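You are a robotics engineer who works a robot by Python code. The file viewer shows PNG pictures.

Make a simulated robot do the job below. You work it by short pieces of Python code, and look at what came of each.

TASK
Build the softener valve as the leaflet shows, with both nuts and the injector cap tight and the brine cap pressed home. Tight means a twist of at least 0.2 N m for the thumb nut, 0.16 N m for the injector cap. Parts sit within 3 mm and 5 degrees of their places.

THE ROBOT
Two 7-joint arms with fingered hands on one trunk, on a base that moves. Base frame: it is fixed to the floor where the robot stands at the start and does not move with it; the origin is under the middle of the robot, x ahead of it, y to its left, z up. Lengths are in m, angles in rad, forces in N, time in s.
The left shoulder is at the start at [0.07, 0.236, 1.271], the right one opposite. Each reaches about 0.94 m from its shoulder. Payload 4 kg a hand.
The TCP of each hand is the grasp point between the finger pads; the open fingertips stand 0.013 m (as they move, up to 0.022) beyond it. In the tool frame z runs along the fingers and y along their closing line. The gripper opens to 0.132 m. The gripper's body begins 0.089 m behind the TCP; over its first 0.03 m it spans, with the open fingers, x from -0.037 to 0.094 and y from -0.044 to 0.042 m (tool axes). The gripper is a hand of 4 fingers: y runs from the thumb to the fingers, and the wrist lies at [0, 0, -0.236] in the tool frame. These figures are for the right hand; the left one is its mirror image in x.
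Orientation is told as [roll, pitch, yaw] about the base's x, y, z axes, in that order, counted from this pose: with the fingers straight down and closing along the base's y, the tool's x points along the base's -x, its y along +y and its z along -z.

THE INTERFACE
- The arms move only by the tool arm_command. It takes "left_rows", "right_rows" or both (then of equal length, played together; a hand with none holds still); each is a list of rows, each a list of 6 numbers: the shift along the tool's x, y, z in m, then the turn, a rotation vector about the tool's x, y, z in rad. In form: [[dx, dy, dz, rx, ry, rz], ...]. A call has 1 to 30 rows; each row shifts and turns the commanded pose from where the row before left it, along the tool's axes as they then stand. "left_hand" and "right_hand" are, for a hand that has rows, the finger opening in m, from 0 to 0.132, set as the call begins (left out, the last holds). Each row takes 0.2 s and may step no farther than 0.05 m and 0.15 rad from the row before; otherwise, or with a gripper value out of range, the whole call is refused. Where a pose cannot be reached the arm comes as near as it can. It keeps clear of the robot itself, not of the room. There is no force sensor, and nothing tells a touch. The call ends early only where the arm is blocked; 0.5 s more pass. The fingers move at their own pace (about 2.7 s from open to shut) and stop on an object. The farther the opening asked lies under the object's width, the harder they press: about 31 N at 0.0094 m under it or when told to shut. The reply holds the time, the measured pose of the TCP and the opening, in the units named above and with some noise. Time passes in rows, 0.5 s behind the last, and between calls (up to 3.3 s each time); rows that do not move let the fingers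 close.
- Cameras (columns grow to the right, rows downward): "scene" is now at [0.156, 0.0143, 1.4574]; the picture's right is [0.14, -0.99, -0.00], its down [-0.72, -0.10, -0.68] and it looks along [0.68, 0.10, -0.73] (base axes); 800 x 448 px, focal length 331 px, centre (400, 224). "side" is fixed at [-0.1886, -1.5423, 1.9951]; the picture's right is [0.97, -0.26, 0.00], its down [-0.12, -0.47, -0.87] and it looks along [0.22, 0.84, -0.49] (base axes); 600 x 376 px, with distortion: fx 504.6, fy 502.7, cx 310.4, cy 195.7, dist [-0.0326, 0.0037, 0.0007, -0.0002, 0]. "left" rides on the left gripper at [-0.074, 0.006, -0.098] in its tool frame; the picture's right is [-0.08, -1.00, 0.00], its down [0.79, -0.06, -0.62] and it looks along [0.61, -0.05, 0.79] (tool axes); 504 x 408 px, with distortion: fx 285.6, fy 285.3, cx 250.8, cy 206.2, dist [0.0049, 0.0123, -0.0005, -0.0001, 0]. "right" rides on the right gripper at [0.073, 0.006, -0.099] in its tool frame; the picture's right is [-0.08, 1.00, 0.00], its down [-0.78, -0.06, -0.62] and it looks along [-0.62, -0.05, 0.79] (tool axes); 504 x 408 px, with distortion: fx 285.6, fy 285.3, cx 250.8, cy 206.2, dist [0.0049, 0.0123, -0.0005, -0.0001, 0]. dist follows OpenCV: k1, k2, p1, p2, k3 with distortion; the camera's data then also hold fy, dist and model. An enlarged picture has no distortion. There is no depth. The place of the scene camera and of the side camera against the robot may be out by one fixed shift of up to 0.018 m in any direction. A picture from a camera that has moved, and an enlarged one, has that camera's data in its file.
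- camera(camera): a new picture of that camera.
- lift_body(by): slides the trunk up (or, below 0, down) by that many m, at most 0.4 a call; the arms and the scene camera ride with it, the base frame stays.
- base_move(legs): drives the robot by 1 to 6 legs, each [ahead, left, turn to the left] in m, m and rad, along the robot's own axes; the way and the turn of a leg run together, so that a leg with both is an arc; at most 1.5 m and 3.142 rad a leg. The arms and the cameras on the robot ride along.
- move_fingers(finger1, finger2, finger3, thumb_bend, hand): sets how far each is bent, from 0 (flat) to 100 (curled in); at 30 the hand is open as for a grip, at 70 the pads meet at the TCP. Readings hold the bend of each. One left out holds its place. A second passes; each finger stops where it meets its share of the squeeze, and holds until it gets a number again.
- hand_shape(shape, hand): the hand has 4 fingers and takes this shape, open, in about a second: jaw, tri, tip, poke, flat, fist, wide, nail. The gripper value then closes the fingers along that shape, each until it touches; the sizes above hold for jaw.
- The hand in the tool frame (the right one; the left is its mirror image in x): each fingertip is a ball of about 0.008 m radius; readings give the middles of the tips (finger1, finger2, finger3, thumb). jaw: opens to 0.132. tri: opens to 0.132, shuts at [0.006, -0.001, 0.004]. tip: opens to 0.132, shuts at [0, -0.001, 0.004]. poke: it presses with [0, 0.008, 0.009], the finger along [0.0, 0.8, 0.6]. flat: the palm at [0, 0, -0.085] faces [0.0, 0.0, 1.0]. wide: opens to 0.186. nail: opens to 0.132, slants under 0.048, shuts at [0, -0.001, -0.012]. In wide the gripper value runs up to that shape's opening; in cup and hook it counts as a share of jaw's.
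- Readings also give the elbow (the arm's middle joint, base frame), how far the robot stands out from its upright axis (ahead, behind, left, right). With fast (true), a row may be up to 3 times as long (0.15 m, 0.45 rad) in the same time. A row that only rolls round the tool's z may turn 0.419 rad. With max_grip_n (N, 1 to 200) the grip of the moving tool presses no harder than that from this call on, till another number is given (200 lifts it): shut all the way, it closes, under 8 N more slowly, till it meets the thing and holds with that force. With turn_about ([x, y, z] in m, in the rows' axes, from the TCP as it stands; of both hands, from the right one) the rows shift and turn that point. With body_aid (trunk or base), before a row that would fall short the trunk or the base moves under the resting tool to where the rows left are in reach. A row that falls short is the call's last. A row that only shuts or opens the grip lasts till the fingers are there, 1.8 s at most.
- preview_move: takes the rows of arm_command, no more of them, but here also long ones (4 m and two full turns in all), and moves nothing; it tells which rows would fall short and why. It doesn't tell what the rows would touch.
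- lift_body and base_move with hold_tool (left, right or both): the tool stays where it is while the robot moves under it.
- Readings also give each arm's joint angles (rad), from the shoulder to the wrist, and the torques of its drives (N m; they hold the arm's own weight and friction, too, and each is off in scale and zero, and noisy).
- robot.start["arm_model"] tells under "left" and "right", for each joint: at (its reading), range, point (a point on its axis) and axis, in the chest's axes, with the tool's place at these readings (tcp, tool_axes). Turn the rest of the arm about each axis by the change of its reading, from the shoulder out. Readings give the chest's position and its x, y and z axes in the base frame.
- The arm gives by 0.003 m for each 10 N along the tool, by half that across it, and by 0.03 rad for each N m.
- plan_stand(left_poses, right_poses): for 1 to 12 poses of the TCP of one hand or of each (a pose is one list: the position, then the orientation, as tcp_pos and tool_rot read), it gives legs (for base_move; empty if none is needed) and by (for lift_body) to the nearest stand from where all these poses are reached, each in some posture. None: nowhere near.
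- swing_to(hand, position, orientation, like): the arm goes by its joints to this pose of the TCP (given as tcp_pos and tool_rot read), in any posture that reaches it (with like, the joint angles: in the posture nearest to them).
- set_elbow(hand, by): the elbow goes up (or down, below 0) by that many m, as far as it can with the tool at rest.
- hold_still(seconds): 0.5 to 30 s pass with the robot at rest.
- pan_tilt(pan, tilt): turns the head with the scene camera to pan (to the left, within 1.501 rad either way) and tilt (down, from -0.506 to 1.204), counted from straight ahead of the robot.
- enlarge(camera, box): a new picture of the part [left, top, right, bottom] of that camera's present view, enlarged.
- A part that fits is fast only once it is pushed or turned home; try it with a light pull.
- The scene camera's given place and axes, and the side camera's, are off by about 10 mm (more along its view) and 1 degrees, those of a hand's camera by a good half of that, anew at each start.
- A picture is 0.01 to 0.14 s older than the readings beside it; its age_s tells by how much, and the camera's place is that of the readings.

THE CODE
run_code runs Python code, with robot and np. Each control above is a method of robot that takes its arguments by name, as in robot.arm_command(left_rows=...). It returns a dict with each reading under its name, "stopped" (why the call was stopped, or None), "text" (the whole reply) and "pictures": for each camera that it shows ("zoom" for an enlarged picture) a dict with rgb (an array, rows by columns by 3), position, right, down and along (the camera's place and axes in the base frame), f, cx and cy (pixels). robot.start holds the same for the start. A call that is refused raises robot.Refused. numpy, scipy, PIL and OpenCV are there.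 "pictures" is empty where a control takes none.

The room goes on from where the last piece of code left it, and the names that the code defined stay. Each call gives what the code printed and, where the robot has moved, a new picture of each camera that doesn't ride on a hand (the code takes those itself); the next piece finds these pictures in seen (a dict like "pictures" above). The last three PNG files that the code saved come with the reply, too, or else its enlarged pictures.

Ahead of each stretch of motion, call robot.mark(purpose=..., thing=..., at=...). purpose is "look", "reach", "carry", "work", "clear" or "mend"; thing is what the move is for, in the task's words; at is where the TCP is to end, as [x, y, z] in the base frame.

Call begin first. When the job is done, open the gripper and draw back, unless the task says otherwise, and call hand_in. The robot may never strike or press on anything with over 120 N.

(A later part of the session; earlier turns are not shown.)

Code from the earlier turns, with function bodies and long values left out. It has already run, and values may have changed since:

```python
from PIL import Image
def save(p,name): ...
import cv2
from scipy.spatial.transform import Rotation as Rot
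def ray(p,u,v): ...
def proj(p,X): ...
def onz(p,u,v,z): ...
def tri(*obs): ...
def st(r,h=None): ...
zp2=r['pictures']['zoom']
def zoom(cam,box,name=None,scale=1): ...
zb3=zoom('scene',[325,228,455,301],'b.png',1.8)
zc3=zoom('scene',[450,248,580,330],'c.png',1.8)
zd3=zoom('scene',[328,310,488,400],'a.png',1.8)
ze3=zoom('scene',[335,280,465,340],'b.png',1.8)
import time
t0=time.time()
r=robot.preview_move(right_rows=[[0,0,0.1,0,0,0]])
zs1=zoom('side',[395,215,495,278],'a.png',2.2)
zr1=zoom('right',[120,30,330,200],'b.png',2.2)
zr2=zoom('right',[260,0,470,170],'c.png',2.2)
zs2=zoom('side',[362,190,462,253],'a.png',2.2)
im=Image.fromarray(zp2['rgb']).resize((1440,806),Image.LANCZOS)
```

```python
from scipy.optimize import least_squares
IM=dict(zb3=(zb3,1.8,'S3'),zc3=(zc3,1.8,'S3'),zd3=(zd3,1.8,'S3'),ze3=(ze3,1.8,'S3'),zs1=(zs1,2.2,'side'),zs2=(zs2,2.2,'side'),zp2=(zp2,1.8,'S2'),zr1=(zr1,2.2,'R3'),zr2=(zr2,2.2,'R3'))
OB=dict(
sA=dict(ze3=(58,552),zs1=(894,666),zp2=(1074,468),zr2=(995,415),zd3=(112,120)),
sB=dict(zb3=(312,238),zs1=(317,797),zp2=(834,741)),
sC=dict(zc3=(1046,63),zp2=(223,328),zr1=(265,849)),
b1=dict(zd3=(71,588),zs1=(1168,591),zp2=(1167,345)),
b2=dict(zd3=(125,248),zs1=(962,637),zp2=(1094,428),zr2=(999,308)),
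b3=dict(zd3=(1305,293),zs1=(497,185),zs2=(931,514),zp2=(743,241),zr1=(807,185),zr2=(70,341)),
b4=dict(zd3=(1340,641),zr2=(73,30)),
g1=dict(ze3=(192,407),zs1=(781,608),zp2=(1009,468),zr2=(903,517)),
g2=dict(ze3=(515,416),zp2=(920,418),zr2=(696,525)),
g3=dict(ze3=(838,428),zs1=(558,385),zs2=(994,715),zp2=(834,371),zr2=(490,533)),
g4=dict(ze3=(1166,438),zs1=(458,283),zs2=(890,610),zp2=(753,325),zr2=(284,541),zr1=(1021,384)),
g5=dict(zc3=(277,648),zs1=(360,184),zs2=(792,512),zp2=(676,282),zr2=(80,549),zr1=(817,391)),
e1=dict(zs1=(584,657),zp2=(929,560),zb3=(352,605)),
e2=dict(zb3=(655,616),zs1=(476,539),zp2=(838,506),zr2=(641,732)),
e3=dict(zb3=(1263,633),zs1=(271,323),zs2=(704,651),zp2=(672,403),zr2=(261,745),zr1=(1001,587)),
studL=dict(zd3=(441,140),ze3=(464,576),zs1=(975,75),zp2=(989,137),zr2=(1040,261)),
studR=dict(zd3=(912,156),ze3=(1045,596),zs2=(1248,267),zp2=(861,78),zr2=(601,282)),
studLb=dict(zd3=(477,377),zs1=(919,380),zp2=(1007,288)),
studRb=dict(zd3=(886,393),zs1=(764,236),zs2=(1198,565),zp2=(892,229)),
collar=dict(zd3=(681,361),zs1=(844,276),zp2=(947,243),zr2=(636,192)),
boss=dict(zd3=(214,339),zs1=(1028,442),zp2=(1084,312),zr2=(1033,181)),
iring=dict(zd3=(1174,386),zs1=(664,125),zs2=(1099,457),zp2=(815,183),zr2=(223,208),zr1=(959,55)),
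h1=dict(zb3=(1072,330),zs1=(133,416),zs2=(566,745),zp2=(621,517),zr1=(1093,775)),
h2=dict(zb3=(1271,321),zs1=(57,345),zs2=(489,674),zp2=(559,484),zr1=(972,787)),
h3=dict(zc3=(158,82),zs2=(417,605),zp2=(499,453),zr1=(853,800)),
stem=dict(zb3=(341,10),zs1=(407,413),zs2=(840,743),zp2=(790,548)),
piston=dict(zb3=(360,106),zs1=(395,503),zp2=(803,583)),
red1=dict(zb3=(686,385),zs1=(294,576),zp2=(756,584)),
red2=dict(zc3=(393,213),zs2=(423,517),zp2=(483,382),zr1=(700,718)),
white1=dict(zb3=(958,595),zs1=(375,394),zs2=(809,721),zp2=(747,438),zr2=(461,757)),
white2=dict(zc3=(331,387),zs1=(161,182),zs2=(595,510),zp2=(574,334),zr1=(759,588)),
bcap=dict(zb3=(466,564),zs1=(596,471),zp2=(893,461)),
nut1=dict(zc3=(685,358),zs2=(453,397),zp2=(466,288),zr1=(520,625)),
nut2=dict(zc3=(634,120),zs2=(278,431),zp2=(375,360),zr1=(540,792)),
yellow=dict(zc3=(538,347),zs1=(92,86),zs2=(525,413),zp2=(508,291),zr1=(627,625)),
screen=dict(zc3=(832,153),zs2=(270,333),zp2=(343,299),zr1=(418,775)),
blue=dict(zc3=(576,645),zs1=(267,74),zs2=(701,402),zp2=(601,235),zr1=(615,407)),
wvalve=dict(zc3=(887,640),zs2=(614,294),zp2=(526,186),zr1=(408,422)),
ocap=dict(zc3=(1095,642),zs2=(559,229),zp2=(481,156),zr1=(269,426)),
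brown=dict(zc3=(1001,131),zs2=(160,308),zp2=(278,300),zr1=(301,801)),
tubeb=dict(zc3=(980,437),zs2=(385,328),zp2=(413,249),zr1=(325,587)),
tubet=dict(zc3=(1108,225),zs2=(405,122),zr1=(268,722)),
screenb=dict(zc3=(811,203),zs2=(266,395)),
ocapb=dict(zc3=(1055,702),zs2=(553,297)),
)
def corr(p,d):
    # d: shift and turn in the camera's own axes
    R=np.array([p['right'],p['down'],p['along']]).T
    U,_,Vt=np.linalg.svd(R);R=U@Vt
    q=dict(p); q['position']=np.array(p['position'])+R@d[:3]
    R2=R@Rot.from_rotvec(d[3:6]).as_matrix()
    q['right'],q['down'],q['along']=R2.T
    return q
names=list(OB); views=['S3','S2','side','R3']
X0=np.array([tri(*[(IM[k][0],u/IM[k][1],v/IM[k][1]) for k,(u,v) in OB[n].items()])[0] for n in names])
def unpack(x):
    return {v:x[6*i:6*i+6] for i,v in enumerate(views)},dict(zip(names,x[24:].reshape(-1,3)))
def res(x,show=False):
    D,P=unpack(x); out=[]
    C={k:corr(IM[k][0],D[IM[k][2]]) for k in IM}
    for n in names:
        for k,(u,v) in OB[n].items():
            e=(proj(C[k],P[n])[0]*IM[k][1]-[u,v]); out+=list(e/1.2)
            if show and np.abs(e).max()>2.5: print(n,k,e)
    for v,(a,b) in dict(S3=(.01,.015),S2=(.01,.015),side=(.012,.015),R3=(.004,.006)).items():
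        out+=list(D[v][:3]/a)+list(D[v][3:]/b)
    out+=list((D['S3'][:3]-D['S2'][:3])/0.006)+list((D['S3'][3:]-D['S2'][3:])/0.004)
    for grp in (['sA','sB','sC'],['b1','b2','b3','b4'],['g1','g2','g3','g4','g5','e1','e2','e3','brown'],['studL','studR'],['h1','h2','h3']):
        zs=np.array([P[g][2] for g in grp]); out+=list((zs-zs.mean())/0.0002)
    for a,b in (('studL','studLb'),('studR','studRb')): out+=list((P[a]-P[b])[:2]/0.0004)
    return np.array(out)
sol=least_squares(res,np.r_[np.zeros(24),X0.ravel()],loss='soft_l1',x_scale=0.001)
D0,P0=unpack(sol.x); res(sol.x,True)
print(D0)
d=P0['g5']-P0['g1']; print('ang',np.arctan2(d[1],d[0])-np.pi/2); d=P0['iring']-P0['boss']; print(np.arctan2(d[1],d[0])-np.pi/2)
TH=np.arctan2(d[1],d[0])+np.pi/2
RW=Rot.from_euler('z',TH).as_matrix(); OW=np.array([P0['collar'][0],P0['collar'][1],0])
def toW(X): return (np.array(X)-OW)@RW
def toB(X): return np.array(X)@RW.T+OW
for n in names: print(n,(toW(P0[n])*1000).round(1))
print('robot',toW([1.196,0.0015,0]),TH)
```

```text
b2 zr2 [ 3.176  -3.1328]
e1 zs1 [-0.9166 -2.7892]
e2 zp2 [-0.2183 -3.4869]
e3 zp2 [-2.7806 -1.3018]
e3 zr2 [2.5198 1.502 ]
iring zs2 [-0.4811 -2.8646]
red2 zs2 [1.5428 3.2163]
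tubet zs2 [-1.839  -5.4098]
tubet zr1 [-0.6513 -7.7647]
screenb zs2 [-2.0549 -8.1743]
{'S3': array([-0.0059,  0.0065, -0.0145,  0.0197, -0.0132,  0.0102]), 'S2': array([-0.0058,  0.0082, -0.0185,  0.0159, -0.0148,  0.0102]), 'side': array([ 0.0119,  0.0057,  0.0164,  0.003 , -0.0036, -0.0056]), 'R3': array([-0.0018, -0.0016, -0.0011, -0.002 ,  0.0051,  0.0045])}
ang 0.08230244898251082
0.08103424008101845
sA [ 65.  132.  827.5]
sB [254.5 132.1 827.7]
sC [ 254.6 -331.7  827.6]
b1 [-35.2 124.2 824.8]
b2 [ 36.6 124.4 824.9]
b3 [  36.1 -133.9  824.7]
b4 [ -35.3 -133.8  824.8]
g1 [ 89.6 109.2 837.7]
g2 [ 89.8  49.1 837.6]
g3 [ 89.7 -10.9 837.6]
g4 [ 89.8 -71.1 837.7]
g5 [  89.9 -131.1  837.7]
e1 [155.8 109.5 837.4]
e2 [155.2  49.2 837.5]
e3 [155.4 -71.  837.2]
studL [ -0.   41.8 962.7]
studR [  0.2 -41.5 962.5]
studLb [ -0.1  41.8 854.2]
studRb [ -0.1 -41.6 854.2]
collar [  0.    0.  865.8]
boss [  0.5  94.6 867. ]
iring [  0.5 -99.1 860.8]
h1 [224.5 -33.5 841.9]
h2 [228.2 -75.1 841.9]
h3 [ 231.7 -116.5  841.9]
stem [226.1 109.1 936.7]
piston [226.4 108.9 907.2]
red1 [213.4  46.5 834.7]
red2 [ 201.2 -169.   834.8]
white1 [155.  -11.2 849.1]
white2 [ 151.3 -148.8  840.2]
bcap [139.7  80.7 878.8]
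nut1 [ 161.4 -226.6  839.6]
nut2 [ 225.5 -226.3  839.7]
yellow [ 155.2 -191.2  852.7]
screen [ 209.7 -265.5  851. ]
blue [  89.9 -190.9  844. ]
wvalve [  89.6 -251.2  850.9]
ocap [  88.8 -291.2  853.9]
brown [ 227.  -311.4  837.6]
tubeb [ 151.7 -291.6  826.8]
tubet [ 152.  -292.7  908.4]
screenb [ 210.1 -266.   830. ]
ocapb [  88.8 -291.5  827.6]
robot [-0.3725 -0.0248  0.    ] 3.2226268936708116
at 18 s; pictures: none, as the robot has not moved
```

```python
from scipy.ndimage import map_coordinates, gaussian_filter
PW={n:toW(P0[n]) for n in names}
def camW(p,d=None):
    q=corr(p,np.zeros(6) if d is None else d)
    q['position']=toW(q['position'])
    for k in ('right','down','along'): q[k]=q[k]@RW
    return q
def circ(c,r,ang,n=None):
    P=np.stack([np.cos(ang),np.sin(ang),0*ang],1)*r
    if n is not None:
        n=np.array(n,float);n/=np.linalg.norm(n); ax=np.cross([0,0,1],n); s=np.linalg.norm(ax)
        if s>1e-9: P=Rot.from_rotvec(ax/s*np.arcsin(min(1,s))).apply(P)
    return P+np.array(c)
def edgepts(cam,c,r,w,arcs=None,n=None,N=72,thr=4,sig=0.8):
    if '_sm' not in cam: cam['_sm']=gaussian_filter(cam['rgb'].astype(float),(sig,sig,0))
    im=cam['_sm']
    # angle 0 = the side toward the camera
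    a0=np.arctan2(cam['position'][1]-c[1],cam['position'][0]-c[0])
    rel=np.linspace(-180,180,N,endpoint=False)
    if arcs is not None: rel=np.array([a for a in rel if any((a-lo)%360<=(hi-lo) for lo,hi in arcs)])
    ang=a0+np.radians(rel)
    uv=proj(cam,circ(c,r,ang,n)); t=proj(cam,circ(c,r,ang+1e-3,n))-uv; t/=np.linalg.norm(t,axis=1)[:,None]
    nr=np.stack([t[:,1],-t[:,0]],1)
    s=np.arange(-w-1,w+1.01,0.25); out=[]
    H,Wd=im.shape[:2]
    for a,p_,n_,t_ in zip(ang,uv,nr,t):
        q=p_+s[:,None]*n_
        if q.min()<2 or q[:,0].max()>Wd-2 or q[:,1].max()>H-2: continue
        pr=0
        for o in (-1,0,1):
            qq=q+o*t_-0.5
            pr=pr+np.stack([map_coordinates(im[...,k],[qq[:,1],qq[:,0]],order=1) for k in range(3)],1)/3
        g=np.linalg.norm(pr[4:]-pr[:-4],axis=1); ss=s[2:-2]
        i=np.argmax(g*np.exp(-0.5*(ss/(1.2*w))**2))
        if g[i]<thr or i<2 or i>len(g)-3: continue
        lo=max(0,i-3);hi=min(len(g),i+4); ww=g[lo:hi]-g[lo:hi].min()+1e-9
        out.append((a,*(p_+n_*(ss[lo:hi]@ww/ww.sum())),*n_))
    return np.array(out)
def fitc(cam,c,r,free='xyr',arcs=None,wmm=(1.5,0.7,0.5),n=None):
    v=np.r_[c,r].astype(float); idx=['xyzr'.index(k) for k in free]
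    for wm in wmm:
        pxmm=cam['f']/np.dot(v[:3]-cam['position'],cam['along'])/1000
        E=edgepts(cam,v[:3],v[3],max(1.5,wm*pxmm),arcs,n)
        if len(E)<6: return v,None,E
        def f(x):
            u=v.copy();u[idx]=x
            return ((proj(cam,circ(u[:3],u[3],E[:,0],n))-E[:,1:3])*E[:,3:5]).sum(1)
        s=least_squares(f,v[idx],loss='cauchy',f_scale=max(0.4,0.15*pxmm),x_scale=1e-3); v[idx]=s.x
    return v,float(np.median(np.abs(s.fun))/pxmm),E
def over(cam,circles,name=None,scale=1.8,pts=None,box=None,flip=False):
    im=cam['rgb']
    im=cv2.resize(im,None,fx=scale,fy=scale,interpolation=cv2.INTER_CUBIC)
    for cc in circles:
        c,r=cc[0],cc[1]; n=cc[2] if len(cc)>2 else None
        for u,v in proj(cam,circ(c,r,np.linspace(0,2*np.pi,36,endpoint=False),n))*scale:
            if 0<u<im.shape[1] and 0<v<im.shape[0]: cv2.circle(im,(int(u),int(v)),1,(255,0,255),-1)
    if pts is not None:
        for u,v in proj(cam,pts)*scale:
            if 0<u<im.shape[1] and 0<v<im.shape[0]: cv2.drawMarker(im,(int(u),int(v)),(0,255,0),cv2.MARKER_CROSS,10,1)
    if box is not None: im=im[int(box[1]*scale):int(box[3]*scale),int(box[0]*scale):int(box[2]*scale)]
    if flip: im=im[::-1,::-1]
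    if name: Image.fromarray(im).save(name)
    return im
CW={k:camW(IM[k][0],D0[IM[k][2]]) for k in IM}
far=[(90,270)]
todo=dict(zd3=[('collar',.0195,None),('collar',.0108,None),('boss',.009,None),('boss',.0045,None),('iring',.0135,None),('iring',.0115,None),('studL',.0035,None),('studR',.0035,None)],
 zb3=[('red1',.017,None),('red1',.01,None),('white1',.017,None),('white1',.01,None),('bcap',.0168,None),('piston',.009,None),('h1',.0047,None),('h2',.0047,None)],
 zc3=[('red2',.017,None),('white2',.017,None),('nut1',.013,None),('nut2',.013,None),('nut1',.004,None),('yellow',.0085,None),('yellow',.0035,None),('screen',.0105,None),('screen',.0068,None),('blue',.0075,None),('wvalve',.0075,None),('ocap',.012,None),('tubeb',.0232,[(-90,90)]),('tubet',.0232,None),('tubeb',.0205,None)],
 ze3=[('g%d'%i,r_,None) for i in (1,2,3,4) for r_ in (.0195,.0105)])
for k,l in todo.items():
    cs=[]
    for n,r_,arcs in l:
        c=PW[n].copy()
        if n[0]=='g': c[2]=0.8395
        v,e,E=fitc(CW[k],c,r_,arcs=arcs); cs.append((v[:3],v[3]))
        print(k,n,(v*1000).round(1),e and round(e,2),len(E))
    if k!='ze3': over(CW[k],cs,k+'.png')
```

```text
zd3 collar [ -0.    0.  865.8  19.3] 0.02 72
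zd3 collar [  0.    0.1 865.8  11.3] 0.03 72
zd3 boss [  0.1  94.2 867.    9. ] 0.03 67
zd3 boss [ -0.3  94.  867.    4.6] 0.07 72
zd3 iring [ -0.1 -98.7 860.8  12.5] 0.12 72
zd3 iring [  0.2 -99.2 860.8  12. ] 0.04 72
zd3 studL [ -0.1  41.8 962.7   3. ] 0.01 72
zd3 studR [ -0.1 -41.6 962.5   3. ] 0.01 72
zb3 red1 [213.1  47.  834.7  17.9] 0.04 72
zb3 red1 [213.1  46.9 834.7  10.4] 0.04 72
zb3 white1 [154.6 -11.1 849.1  18. ] 0.05 72
zb3 white1 [154.6 -11.1 849.1  10.3] 0.04 72
zb3 bcap [138.6  80.8 878.8  17.6] 0.04 70
zb3 piston [225.7 108.7 907.2   9.9] 0.06 59
zb3 h1 [224.4 -33.6 841.9   4.9] 0.03 72
zb3 h2 [228.  -75.2 841.9   4.9] 0.07 72
zc3 red2 [ 201.2 -168.9  834.8   17.9] 0.04 72
zc3 white2 [ 151.1 -148.4  840.2   18.1] 0.07 72
zc3 nut1 [ 161.4 -226.9  839.6   13. ] 0.13 68
zc3 nut2 [ 225.7 -226.5  839.7   12.9] 0.13 63
zc3 nut1 [ 161.1 -226.8  839.6    4.8] 0.03 72
zc3 yellow [ 155.6 -191.5  852.7    8.4] 0.03 72
zc3 yellow [ 155.  -191.2  852.7    3.8] 0.04 72
zc3 screen [ 209.5 -265.4  851.    11.3] 0.2 72
zc3 screen [ 209.8 -265.5  851.     7.2] 0.03 72
zc3 blue [  88.9 -190.8  844.     7.8] 0.04 72
zc3 wvalve [  89.3 -251.1  850.9    7.6] 0.07 72
zc3 ocap [  88.8 -291.1  853.9   12.4] 0.04 70
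zc3 tubeb [ 152.  -292.   826.8   24.2] 0.03 37
zc3 tubet [ 151.  -292.3  908.4   23.1] 0.22 55
zc3 tubeb [ 151.4 -291.6  826.8   21.9] 0.07 72
ze3 g1 [ 89.3 108.9 839.5  19.8] 0.04 70
ze3 g1 [ 89.4 109.  839.5  10.3] 0.09 66
ze3 g2 [ 89.2  49.  839.5  19.8] 0.03 70
ze3 g2 [ 89.4  48.9 839.5  10.3] 0.07 70
ze3 g3 [ 89.2 -11.  839.5  19.8] 0.04 71
ze3 g3 [ 88.3 -10.4 839.5   9.7] 0.14 70
ze3 g4 [ 89.1 -70.9 839.5  19.8] 0.04 71
ze3 g4 [ 89.3 -71.  839.5  10.3] 0.11 71
at 18 s; pictures: zd3.png, zb3.png, zc3.png
```

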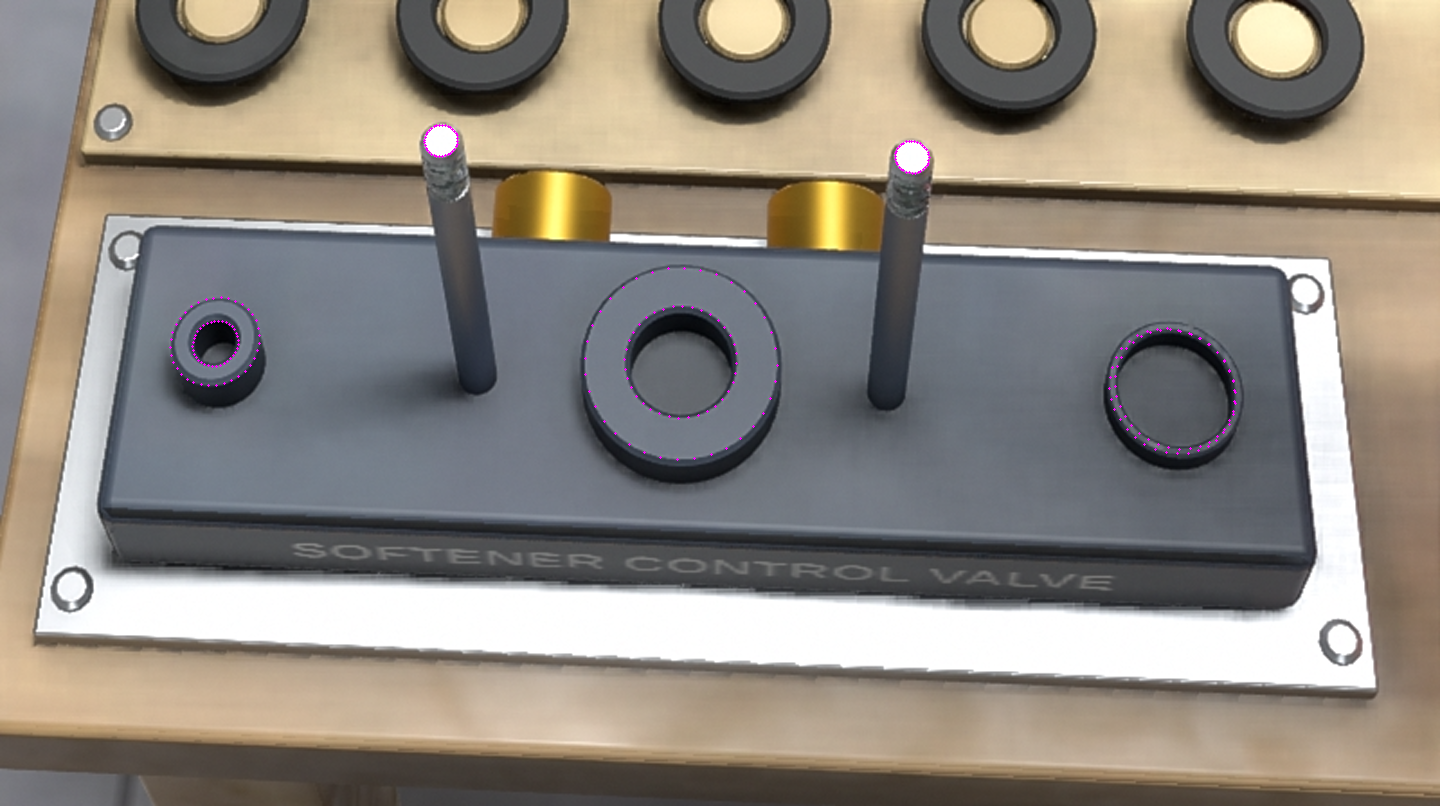

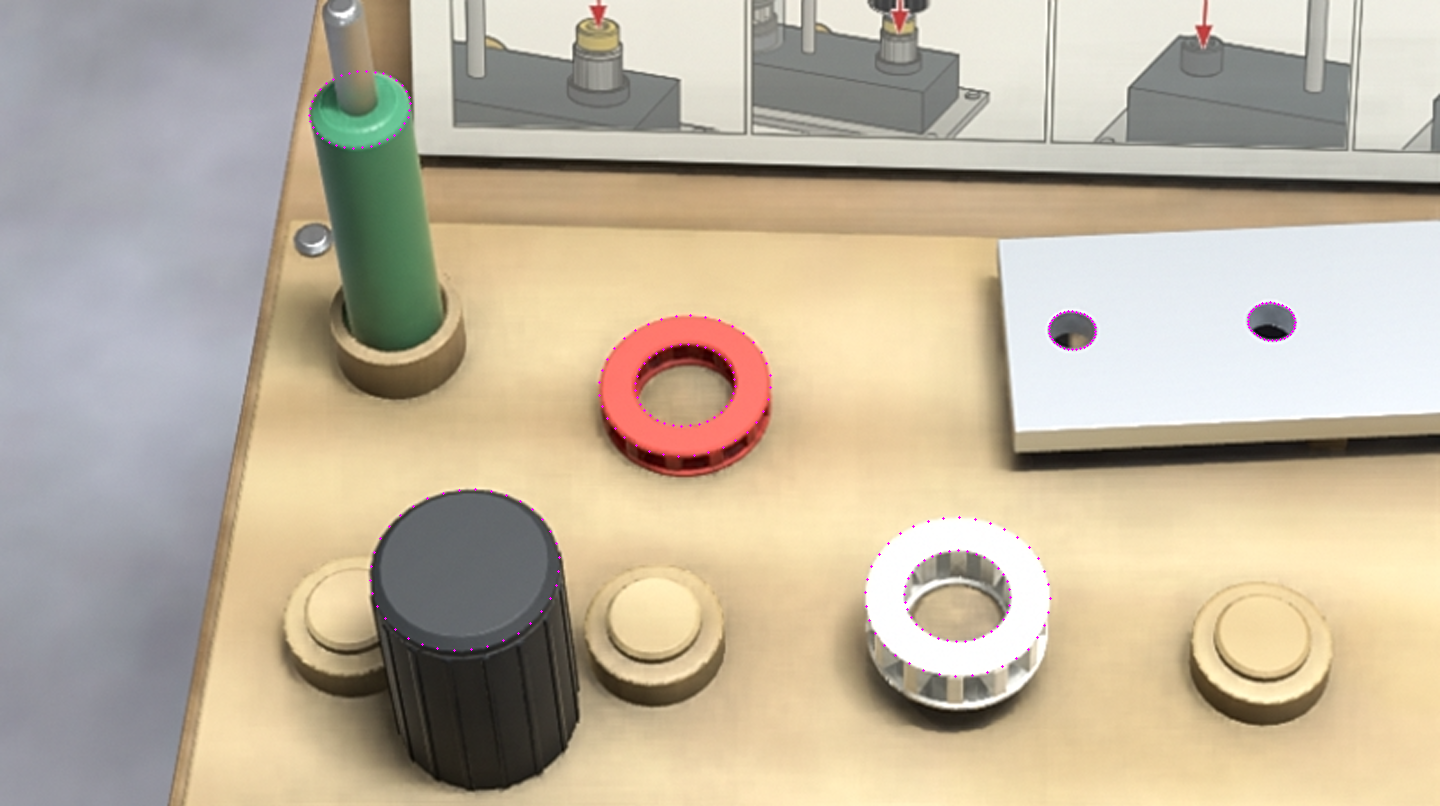

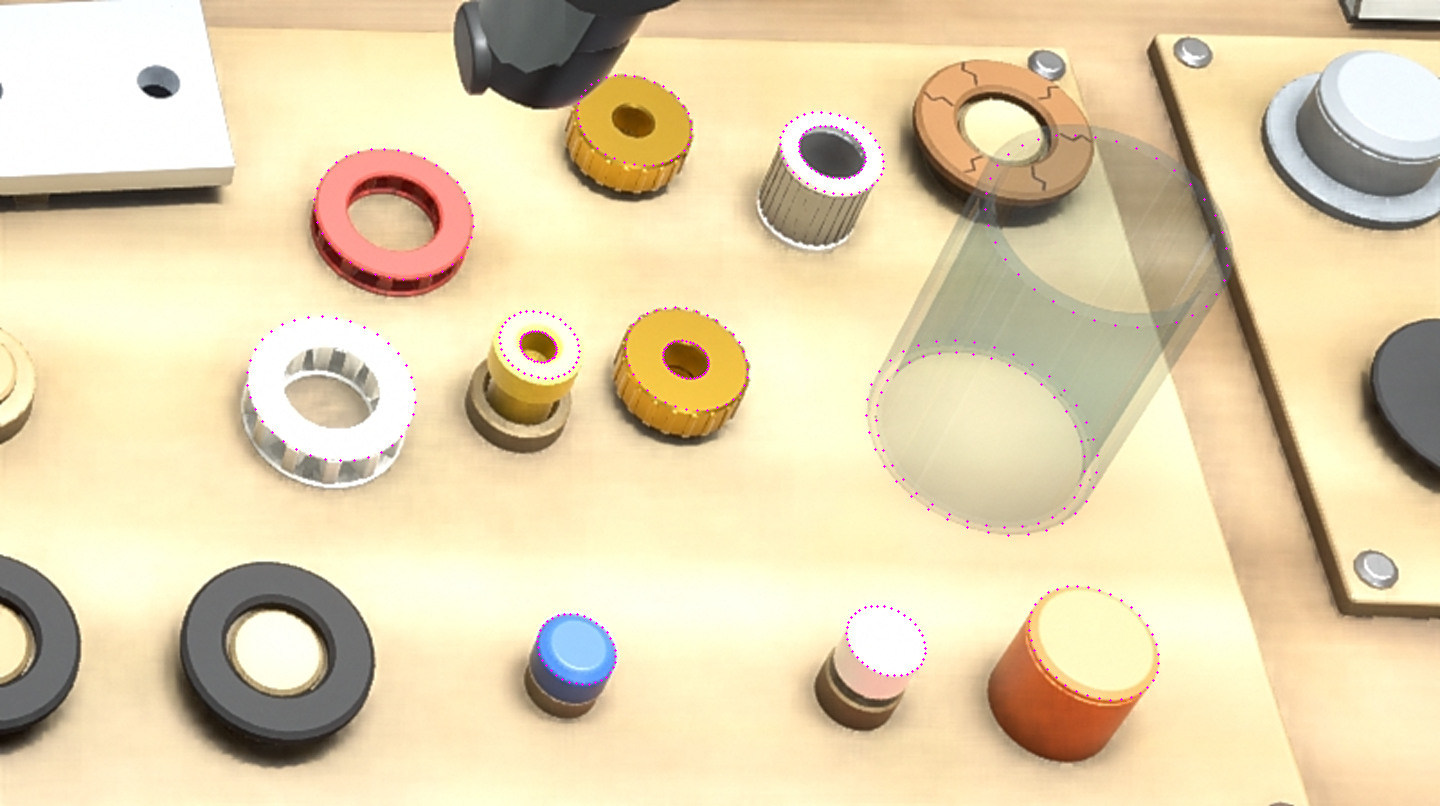

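```python
zhl=zoom('scene',[180,60,460,230]); zhr=zoom('scene',[450,90,750,270])
last=robot.hold_still if False else None
def Rtool(rpy): return Rot.from_euler('xyz',rpy).as_matrix()@np.diag([-1,1,-1.])
TL=(np.array([0.7586,-0.209,1.1652]),Rtool([0,0.002,-3.019])); TR=(np.array([0.7987,0.1117,1.1892]),Rtool([0,0.003,-3.02]))
def grid(z,T,x,name):
    c=corr(z,D0['S3']); im=cv2.resize(z['rgb'],None,fx=1.8,fy=1.8,interpolation=cv2.INTER_CUBIC)
    for y in range(-100,101,20):
        for zz in range(-140,21,20):
            u,v=proj(c,T[0]+T[1]@np.array([x,y/1000,zz/1000]))[0]*1.8
            cv2.circle(im,(int(u),int(v)),4 if (y==0 or zz==0) else 2,(255,0,0) if (y==0 or zz==0) else (255,255,0),-1)
    for t in [[0.023,0.074,0.005],[0,0.074,0.005],[-0.023,0.074,0.005],[0,-0.076,0.004]]:
        X=T[0]+T[1]@np.array(t); u,v=proj(c,X)[0]*1.8
        cv2.circle(im,(int(u),int(v)),int(1.8*c['f']*0.008/np.dot(X-c['position'],c['along'])),(0,255,0),1)
    Image.fromarray(im).save(name)
grid(zhl,TL,0.0,'a.png'); grid(zhr,TR,0.0,'b.png')
zsh=zoom('side',[420,80,540,210],'c.png',1.6)
```

```text
at 18 s; pictures: a.png, b.png, c.png
```

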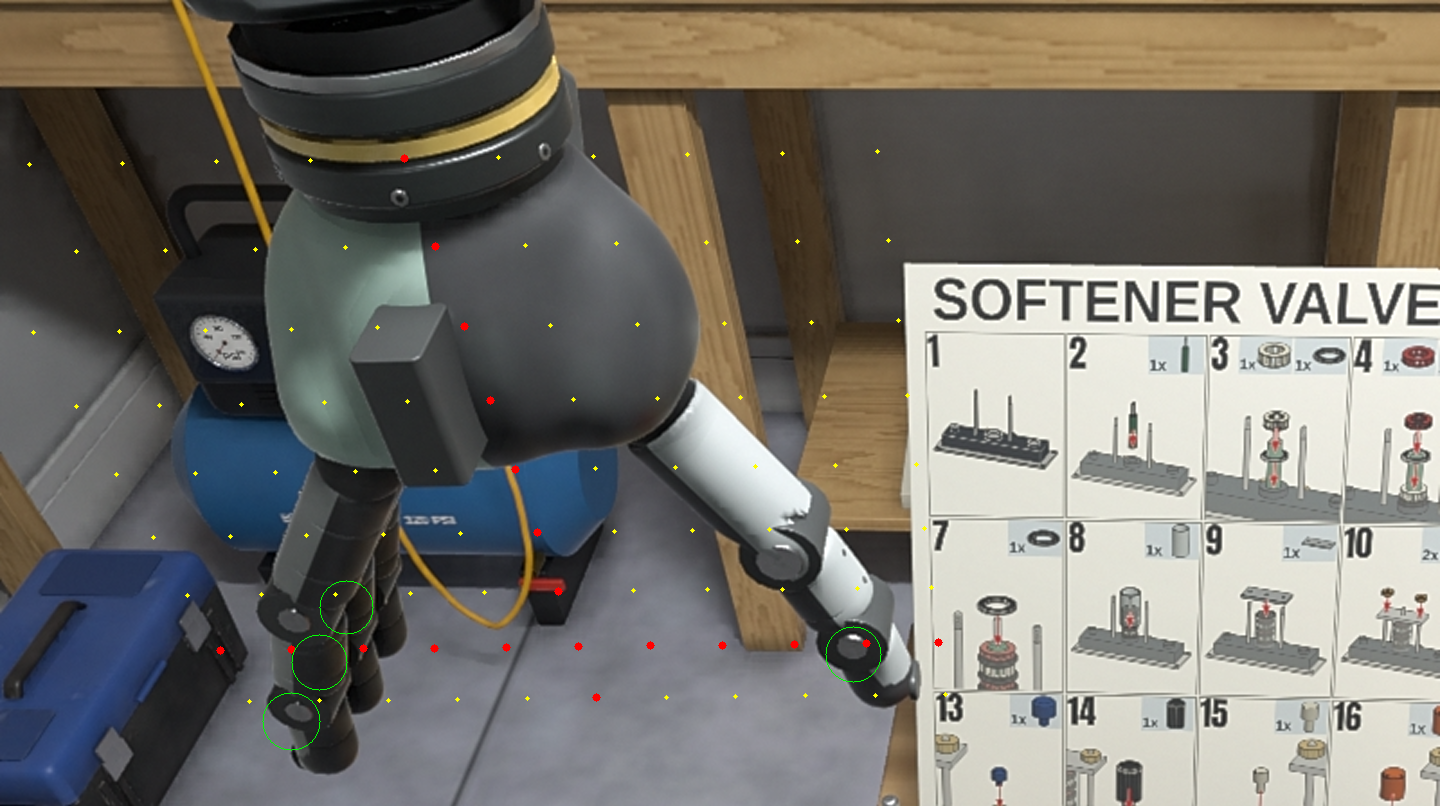

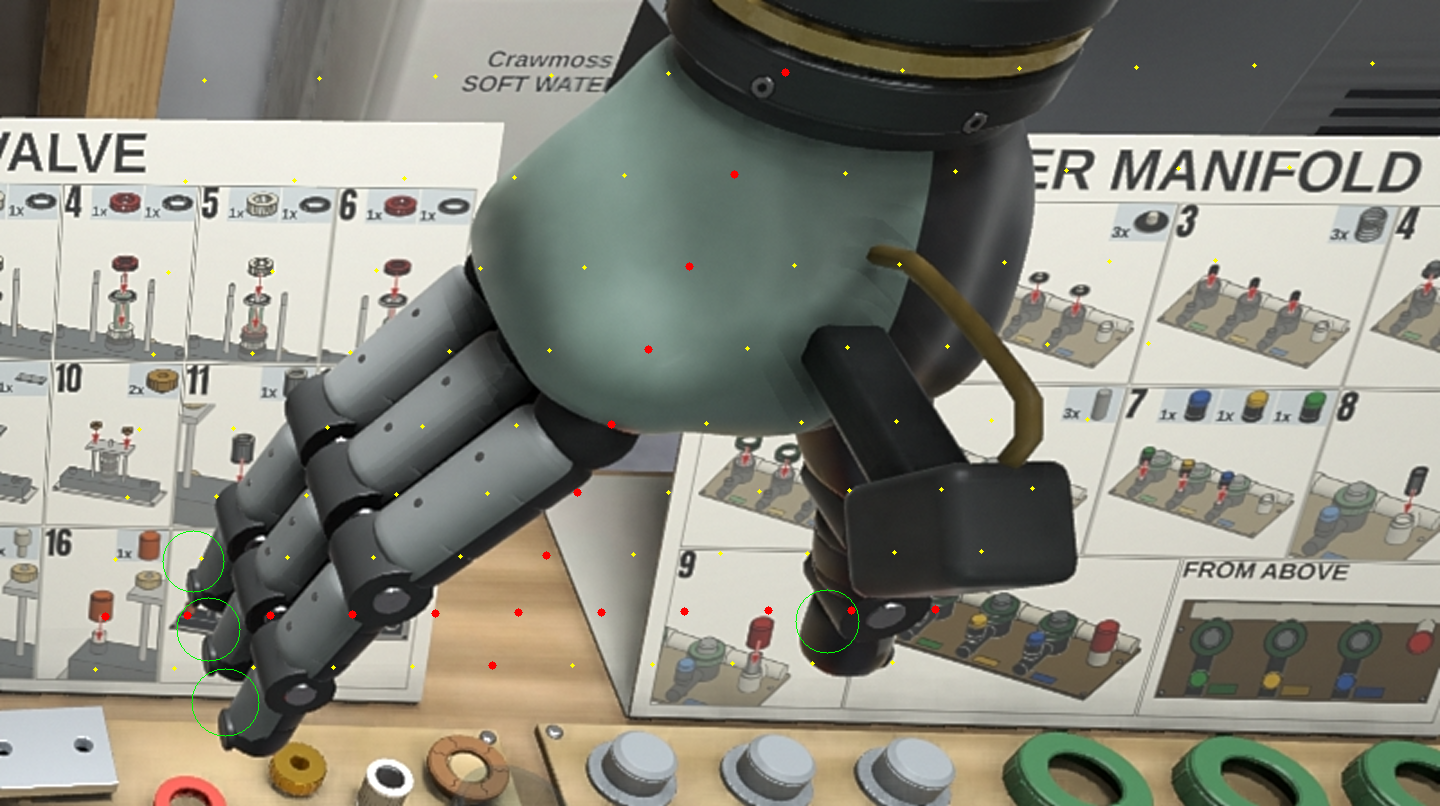

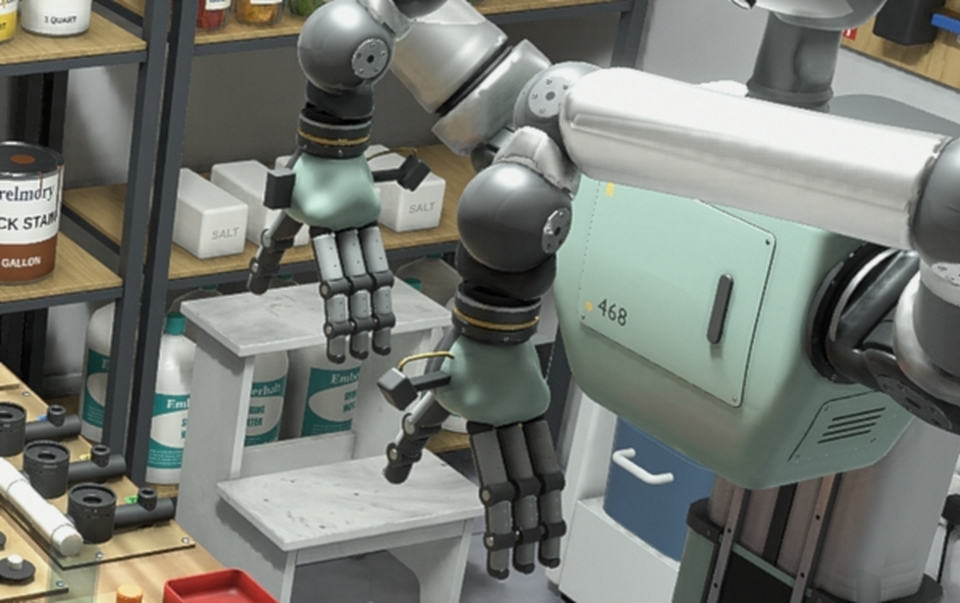

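```python
IM.update(zhl=(zhl,1.8,'S3'),zhr=(zhr,1.8,'S3'),zsh=(zsh,1.6,'side'))
tipsT=np.array([[0.023,0.074,0.005],[0,0.074,0.005],[-0.023,0.074,0.005],[0,-0.076,0.004]])
FT=[]
for T,k,uv in ((TL,'zhl',[(328,747),(357,688),(382,632),(886,680)]),(TR,'zhr',[(258,722),(238,650),(218,580),(848,640)]),(TL,'zsh',[(549,556),(523,562),(497,566),(396,470)]),(TR,'zsh',[(381,345),(359,348),(336,352),(258,283)])):
    for t,q in zip(tipsT,uv): FT.append((T[0]+T[1]@t,k,q))
def res2(x,show=False):
    D,P=unpack(x); out=list(res(x))
    for X,k,q in FT:
        c=corr(IM[k][0],D[IM[k][2]]); e=(proj(c,X)[0]-np.array(q)/IM[k][1])/c['f']*np.dot(X-c['position'],c['along'])
        out+=list(e/0.0015)
        if show: print(k,(e*1000).round(1))
    return np.array(out)
sol2=least_squares(res2,sol.x,loss='soft_l1',x_scale=0.001)
D1,P1=unpack(sol2.x); res2(sol2.x,True); print(D1, sol.cost, sol2.cost)
for n in ['collar','studL','studR','g1','g5','sA','sC','stem','ocap']: print(n,(toW(P1[n])*1000).round(1),(PW[n]*1000).round(1))
```

```text
zhl [-0.4 -0.5]
zhl [-1.  -0.6]
zhl [-1.  -0.4]
zhl [-0.4 -1.2]
zhr [-0.2  0.2]
zhr [ 0.2 -0.2]
zhr [1.  0.4]
zhr [ 0.7 -0.2]
zsh [-0.6 -0.5]
zsh [-0.3 -0.7]
zsh [-0.1  0.6]
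zsh [0.2 1.3]
zsh [ 0.4 -0.1]
zsh [-0.2  0.8]
zsh [-0.  1.]
zsh [0.4 0.5]
{'S3': array([-0.0149,  0.0013, -0.0179,  0.0205, -0.0112,  0.0144]), 'S2': array([-0.0027,  0.0134, -0.0297,  0.0159, -0.0116,  0.0142]), 'side': array([ 0.0013,  0.0052,  0.0005,  0.003 ,  0.0007, -0.0031]), 'R3': array([ 0.0059,  0.0023, -0.0042, -0.0031,  0.0034,  0.009 ])} 97.42962835663468 106.05779831568371
collar [  2.9   8.8 869. ] [  0.    0.  865.8]
studL [  3.   50.8 966.3] [ -0.   41.8 962.7]
studR [  2.9 -33.  966.1] [  0.2 -41.5 962.5]
g1 [ 93.5 118.3 840.9] [ 89.6 109.2 837.7]
g5 [  92.6 -123.3  840.9] [  89.9 -131.1  837.7]
sA [ 68.9 141.2 830.8] [ 65.  132.  827.5]
sC [ 256.9 -325.4  830.8] [ 254.6 -331.7  827.6]
stem [230.7 117.4 940.4] [226.1 109.1 936.7]
ocap [  90.6 -284.   857.1] [  88.8 -291.2  853.9]
at 18 s; pictures: none, as the robot has not moved
```

```python
d=P1['g5']-P1['g1']; TH=np.arctan2(d[1],d[0])+np.pi/2
RW=Rot.from_euler('z',TH).as_matrix(); OW=np.array([P1['collar'][0],P1['collar'][1],0])
PW={n:toW(P1[n]) for n in names}
CW={k:camW(IM[k][0],D1[IM[k][2]]) for k in IM}
def onplane(z,T,x,u,v):
    o,dd=ray(corr(z,D1['S3']),u/1.8,v/1.8); o=T[1].T@(o-T[0]); dd=T[1].T@dd
    return (1000*(o+dd*(x-o[0])/dd[0])).round(1)
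print('R finger PIP',onplane(zhr,TR,0.034,393,601),'DIP',onplane(zhr,TR,0.033,300,693),'base',onplane(zhr,TR,0.023,590,415),'tip',onplane(zhr,TR,0.023,258,722))
print('L finger PIP',onplane(zhl,TL,0.034,287,620),'DIP',onplane(zhl,TL,0.033,297,712))
print('L thumb PIP',onplane(zhl,TL,0.012,785,563),'DIP',onplane(zhl,TL,0.011,851,649),'base',onplane(zhl,TL,0.0,660,410),'tip',onplane(zhl,TL,0,886,680),'nail',onplane(zhl,TL,0,918,690),onplane(zhl,TL,0,916,660))
print('thumb width',onplane(zhl,TL,0.0,695,385),onplane(zhl,TL,0.0,638,445))
print('R cam box',onplane(zhr,TR,0.09,850,590),onplane(zhr,TR,0.09,1075,580))
print('L box',onplane(zhl,TL,0.05,405,484),onplane(zhl,TL,0.05,475,484))
print(TH,OW,toW([1.196,0.0015,0]))
for n in names: print(n,(PW[n]*1000).round(1),end='; ')
im=cv2.resize(zhl['rgb'][250:448,400:560],None,fx=5,fy=5,interpolation=cv2.INTER_CUBIC); Image.fromarray(im).save('a.png')
```

```text
R finger PIP [ 34.   59.2 -49.7] DIP [ 33.   71.2 -18.6] base [ 23.   29.5 -89.5] tip [23.  73.9  4.7]
L finger PIP [ 34.   58.8 -50. ] DIP [ 33.   69.6 -17.8]
L thumb PIP [ 12.  -58.2 -47.1] DIP [ 11.  -70.5 -16.5] base [  0.  -32.9 -84.7] tip [  0.  -76.2   5.7] nail [  0.  -84.8   9.8] [  0.  -85.5  -1.9]
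thumb width [  0.  -42.7 -91.5] [  0.  -25.3 -74.8]
R cam box [  90.    22.9 -112.7] [  90.    -9.1 -114.3]
L box [  50.     7.6 -101.5] [  50.    -7.  -101.2]
3.218821473182377 [ 0.8246 -0.0624  0.    ] [-0.3753 -0.0351  0.    ]
sA [ 65.5 132.6 830.8]; sB [256.  132.6 830.9]; sC [ 255.3 -333.3  830.8]; b1 [-35.3 124.9 827.9]; b2 [ 36.9 125.  828. ]; b3 [  36.2 -134.5  827.8]; b4 [ -35.6 -134.4  827.8]; g1 [ 90.2 109.8 840.9]; g2 [ 90.3  49.4 840.8]; g3 [ 90.2 -10.9 840.8]; g4 [ 90.1 -71.4 840.8]; g5 [  90.2 -131.8  840.9]; e1 [156.8 109.9 840.6]; e2 [156.1  49.4 840.7]; e3 [156.1 -71.5 840.4]; studL [ -0.   42.  966.3]; studR [  0.1 -41.8 966.1]; studLb [ -0.1  42.  857.4]; studRb [ -0.1 -41.9 857.3]; collar [  0.   0. 869.]; boss [  0.6  95.1 870.2]; iring [  0.4 -99.6 863.9]; h1 [225.6 -33.7 845.2]; h2 [229.2 -75.5 845.2]; h3 [ 232.6 -117.2  845.2]; stem [227.4 109.4 940.4]; piston [227.7 109.3 910.9]; red1 [214.5  46.7 838. ]; red2 [ 202.  -169.9  838. ]; white1 [155.8 -11.3 852.4]; white2 [ 151.9 -149.5  843.4]; bcap [140.5  81.1 882.2]; nut1 [ 161.9 -227.7  842.8]; nut2 [ 226.3 -227.4  842.9]; yellow [ 155.7 -192.1  856. ]; screen [ 210.4 -266.9  854.3]; blue [  90.1 -191.8  847.1]; wvalve [  89.7 -252.4  854.1]; ocap [  88.8 -292.5  857.1]; brown [ 227.6 -312.9  840.8]; tubeb [ 152.1 -293.   829.9]; tubet [ 152.3 -294.1  911.9]; screenb [ 210.8 -267.3  833.2]; ocapb [  88.9 -292.9  830.7];
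at 18 s; pictures: a.png
```

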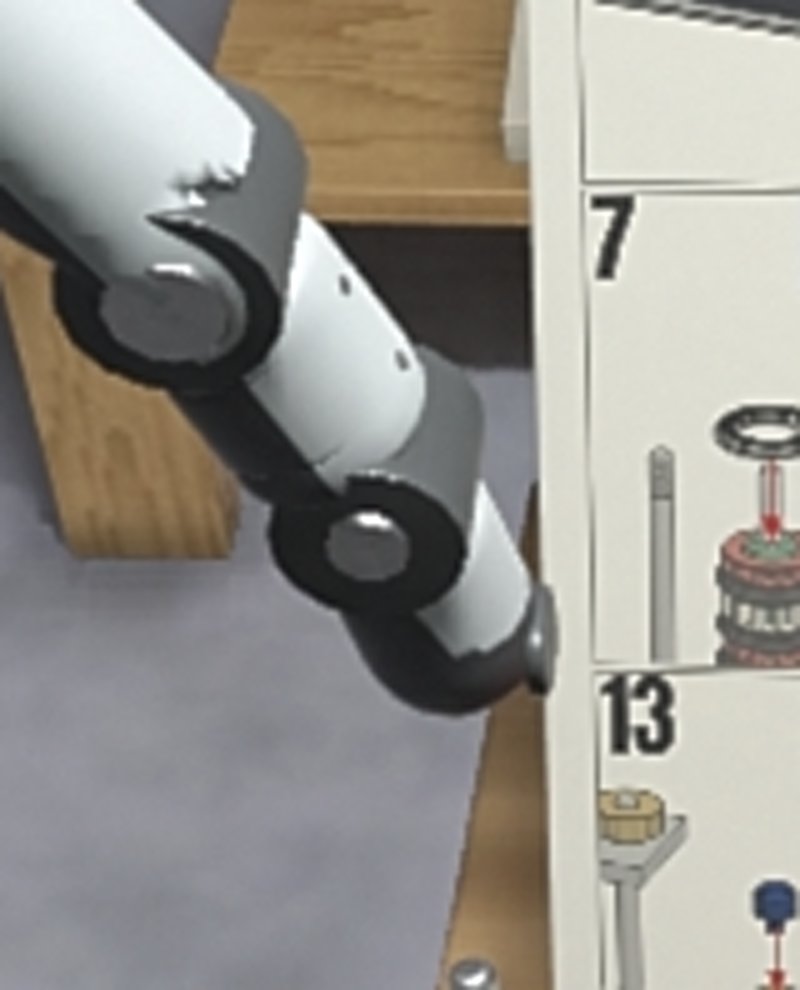

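```python
def RY(yaw,tilt=None):
    R=Rot.from_euler('z',yaw,degrees=True).as_matrix()@np.diag([-1,1,-1.])
    return R if tilt is None else Rot.from_rotvec(tilt).as_matrix()@R
CMD={'left':[toW(TL[0]),RW.T@TL[1]],'right':[toW(TR[0]),RW.T@TR[1]]}
LAST={}; LOG=[]
def meas(r,h): return toW(r[h+'_tcp_pos']),RW.T@Rtool(r[h+'_tool_rot'])
def yawof(R): return np.degrees(np.arctan2(-R[0,1],R[1,1]))
def dense(h,wps,blend=0.03):
    # wps: list of (pos,R); corners are rounded
    P=[CMD[h][0]]+[np.array(w[0],float) for w in wps]; Rs=[CMD[h][1]]+[w[1] for w in wps]
    rv=[np.zeros(3)]
    for R in Rs[1:]:
        v=Rot.from_matrix(R@Rs[0].T).as_rotvec(); rv.append(v)
    Q=[np.r_[p,v] for p,v in zip(P,rv)]; pts=[Q[0]]
    for i in range(1,len(Q)-1):
        a=np.linalg.norm(P[i]-P[i-1]);b=np.linalg.norm(P[i+1]-P[i])
        bl=wps[i-1][2] if len(wps[i-1])>2 else blend
        fa=min(0.5,bl/max(a,1e-6));fb=min(0.5,bl/max(b,1e-6))
        A=Q[i]+(Q[i-1]-Q[i])*fa;B=Q[i]+(Q[i+1]-Q[i])*fb
        for t in np.linspace(0,1,12): pts.append((1-t)**2*A+2*t*(1-t)*Q[i]+t*t*B)
    pts.append(Q[-1]); return np.array(pts),Rs[0]
def need(pts,v,w):
    d=np.diff(pts,axis=0); return np.r_[0,np.cumsum(np.maximum(np.linalg.norm(d[:,:3],axis=1)/v,np.linalg.norm(d[:,3:],axis=1)/w)+1e-9)]
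def profile(n):
    k=min(3,n//2); wt=np.ones(n)
    for i in range(k): wt[i]=wt[-1-i]=min(1,(i+1)/(k+1)*1.1)
    return wt
def mkrows(h,wps,n=None,v=0.035,w=0.13,lead=0,tail=0):
    pts,R0=dense(h,wps); s=need(pts,v,w)
    m=1
    while profile(m).sum()<s[-1]: m+=1
    if n is None: return m+lead+tail
    m=max(m,n-lead-tail); wt=profile(m); ss=np.cumsum(wt)/wt.sum()*s[-1]
    p,R=CMD[h]; rows=[[0.]*6]*lead
    for x in ss:
        q=np.array([np.interp(x,s,pts[:,k]) for k in range(6)]); R2=Rot.from_rotvec(q[3:]).as_matrix()@R0
        rows.append([float(a) for a in np.r_[R.T@(q[:3]-p),Rot.from_matrix(R.T@R2).as_rotvec()]]); p,R=q[:3],R2
    return rows+[[0.]*6]*tail,[p,R]
def report(r,hs):
    LAST.update(r)
    if r.get('stopped'): print('STOPPED',r['stopped'])
    for h in hs:
        p,R=meas(r,h); e=Rot.from_matrix(R@CMD[h][1].T).as_rotvec()
        print(f"t{r['t']} {h} W",(p*1000).round(1),'yaw',round(yawof(R),1),'err',((p-CMD[h][0])*1000).round(1),(e*1000).round(0),'w',round(r[h+'_grip_width']*1000,1),'q',np.round(r[h+'_joint angles'],2),'zc',r['chest position'][2])
def go(L=None,R=None,lw=None,rw=None,preview=False,lo={},ro={},nmin=0,**kw):
    pl={h:(w,o) for h,w,o in (('left',L,lo),('right',R,ro)) if w is not None}
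    n=max([nmin]+[mkrows(h,w,**o) for h,(w,o) in pl.items()]); args={}; ends={}
    for h,(w,o) in pl.items(): args[h+'_rows'],ends[h]=mkrows(h,w,n=n,**o)
    if preview:
        print(n,'rows',robot.preview_move(**args)['text']); return
    if lw is not None: args['left_hand']=lw
    if rw is not None: args['right_hand']=rw
    r=robot.arm_command(**args,**kw)
    for h in ends: CMD[h]=ends[h]
    LOG.append((dict((h,[CMD[h][0].copy(),CMD[h][1].copy()]) for h in CMD),{k:v for k,v in r.items() if k!='pictures'}))
    report(r,list(ends)); return r
def mark(purpose,thing,pW): robot.mark(purpose=purpose,thing=thing,at=[round(float(a),4) for a in toB(pW)])
print({h:(CMD[h][0],yawof(CMD[h][1])) for h in CMD})
hp=np.array([0.2277,0.1093,0.975])
go(L=[(hp+[-0.02,0,0.05],RY(80)),(hp,RY(90))],preview=True)
go(L=[(hp+[-0.02,0,0.05],RY(80)),(hp,RY(90)),(hp-[0,0,0.07],RY(90)),([0.1,0,0.99],RY(90)),([0,0,0.935],RY(90))],preview=True)
```

```text
{'left': (array([0.0771, 0.1411, 1.1652]), np.float64(2.599156230572177)), 'right': (array([ 0.0124, -0.1756,  1.1892]), np.float64(2.5418604510591))}
15 rows every row is in reach
left fingertips at the last pose, as now bent (base frame): [[0.682, -0.207, 0.97], [0.681, -0.184, 0.97], [0.679, -0.161, 0.97], [0.531, -0.196, 0.971]]
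25 rows every row is in reach
left fingertips at the last pose, as now bent (base frame): [[0.901, -0.08, 0.93], [0.899, -0.057, 0.93], [0.897, -0.034, 0.93], [0.75, -0.069, 0.931]]
at 18 s; pictures: scene, side
```

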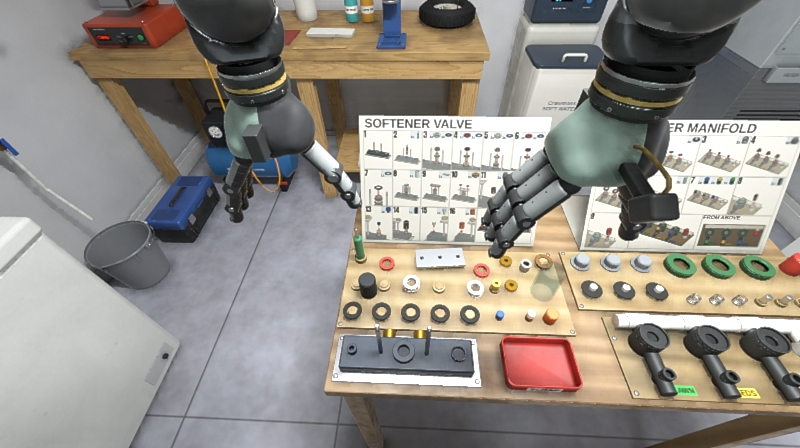

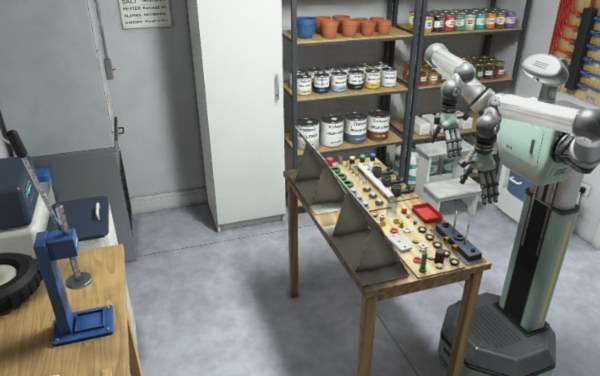

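```python
left3=robot.camera(camera='left')['pictures']['left']
mark('reach','piston',hp)
r=go(L=[(hp+[-0.02,0,0.05],RY(80)),(hp,RY(90))],lw=0.04)
print(r['left_fingertips'],r['left_bend'])
l4=robot.camera(camera='left')['pictures']['left']; r4=r
over(camW(l4),[(PW['stem'],0.003),(PW['red1'],0.018),(PW['h1'],0.005),(PW['h2'],0.005),(PW['white1'],0.018)],'a.png',2)
over(camW(left3),[(PW['collar'],0.0194),(PW['boss'],0.009),(PW['iring'],0.012)],'b.png',1.5);
```

```text
t21.8 left W [226.5 109.8 975.6] yaw 90.0 err [-1.2  0.5  0.6] [ 0. -5.  1.] w 39.4 q [ 1.9   0.29 -2.09  1.4  -1.21  0.37 -0.52] zc 1.2701
[[-0.023, 0.028, 0.0055], [-0.0006, 0.0278, 0.0047], [0.0235, 0.0283, 0.0052], [-0.0001, -0.0304, 0.0043]] [58.0, 58.0, 58.0, 58.0]
at 22 s; pictures: scene, side, a.png, b.png
```

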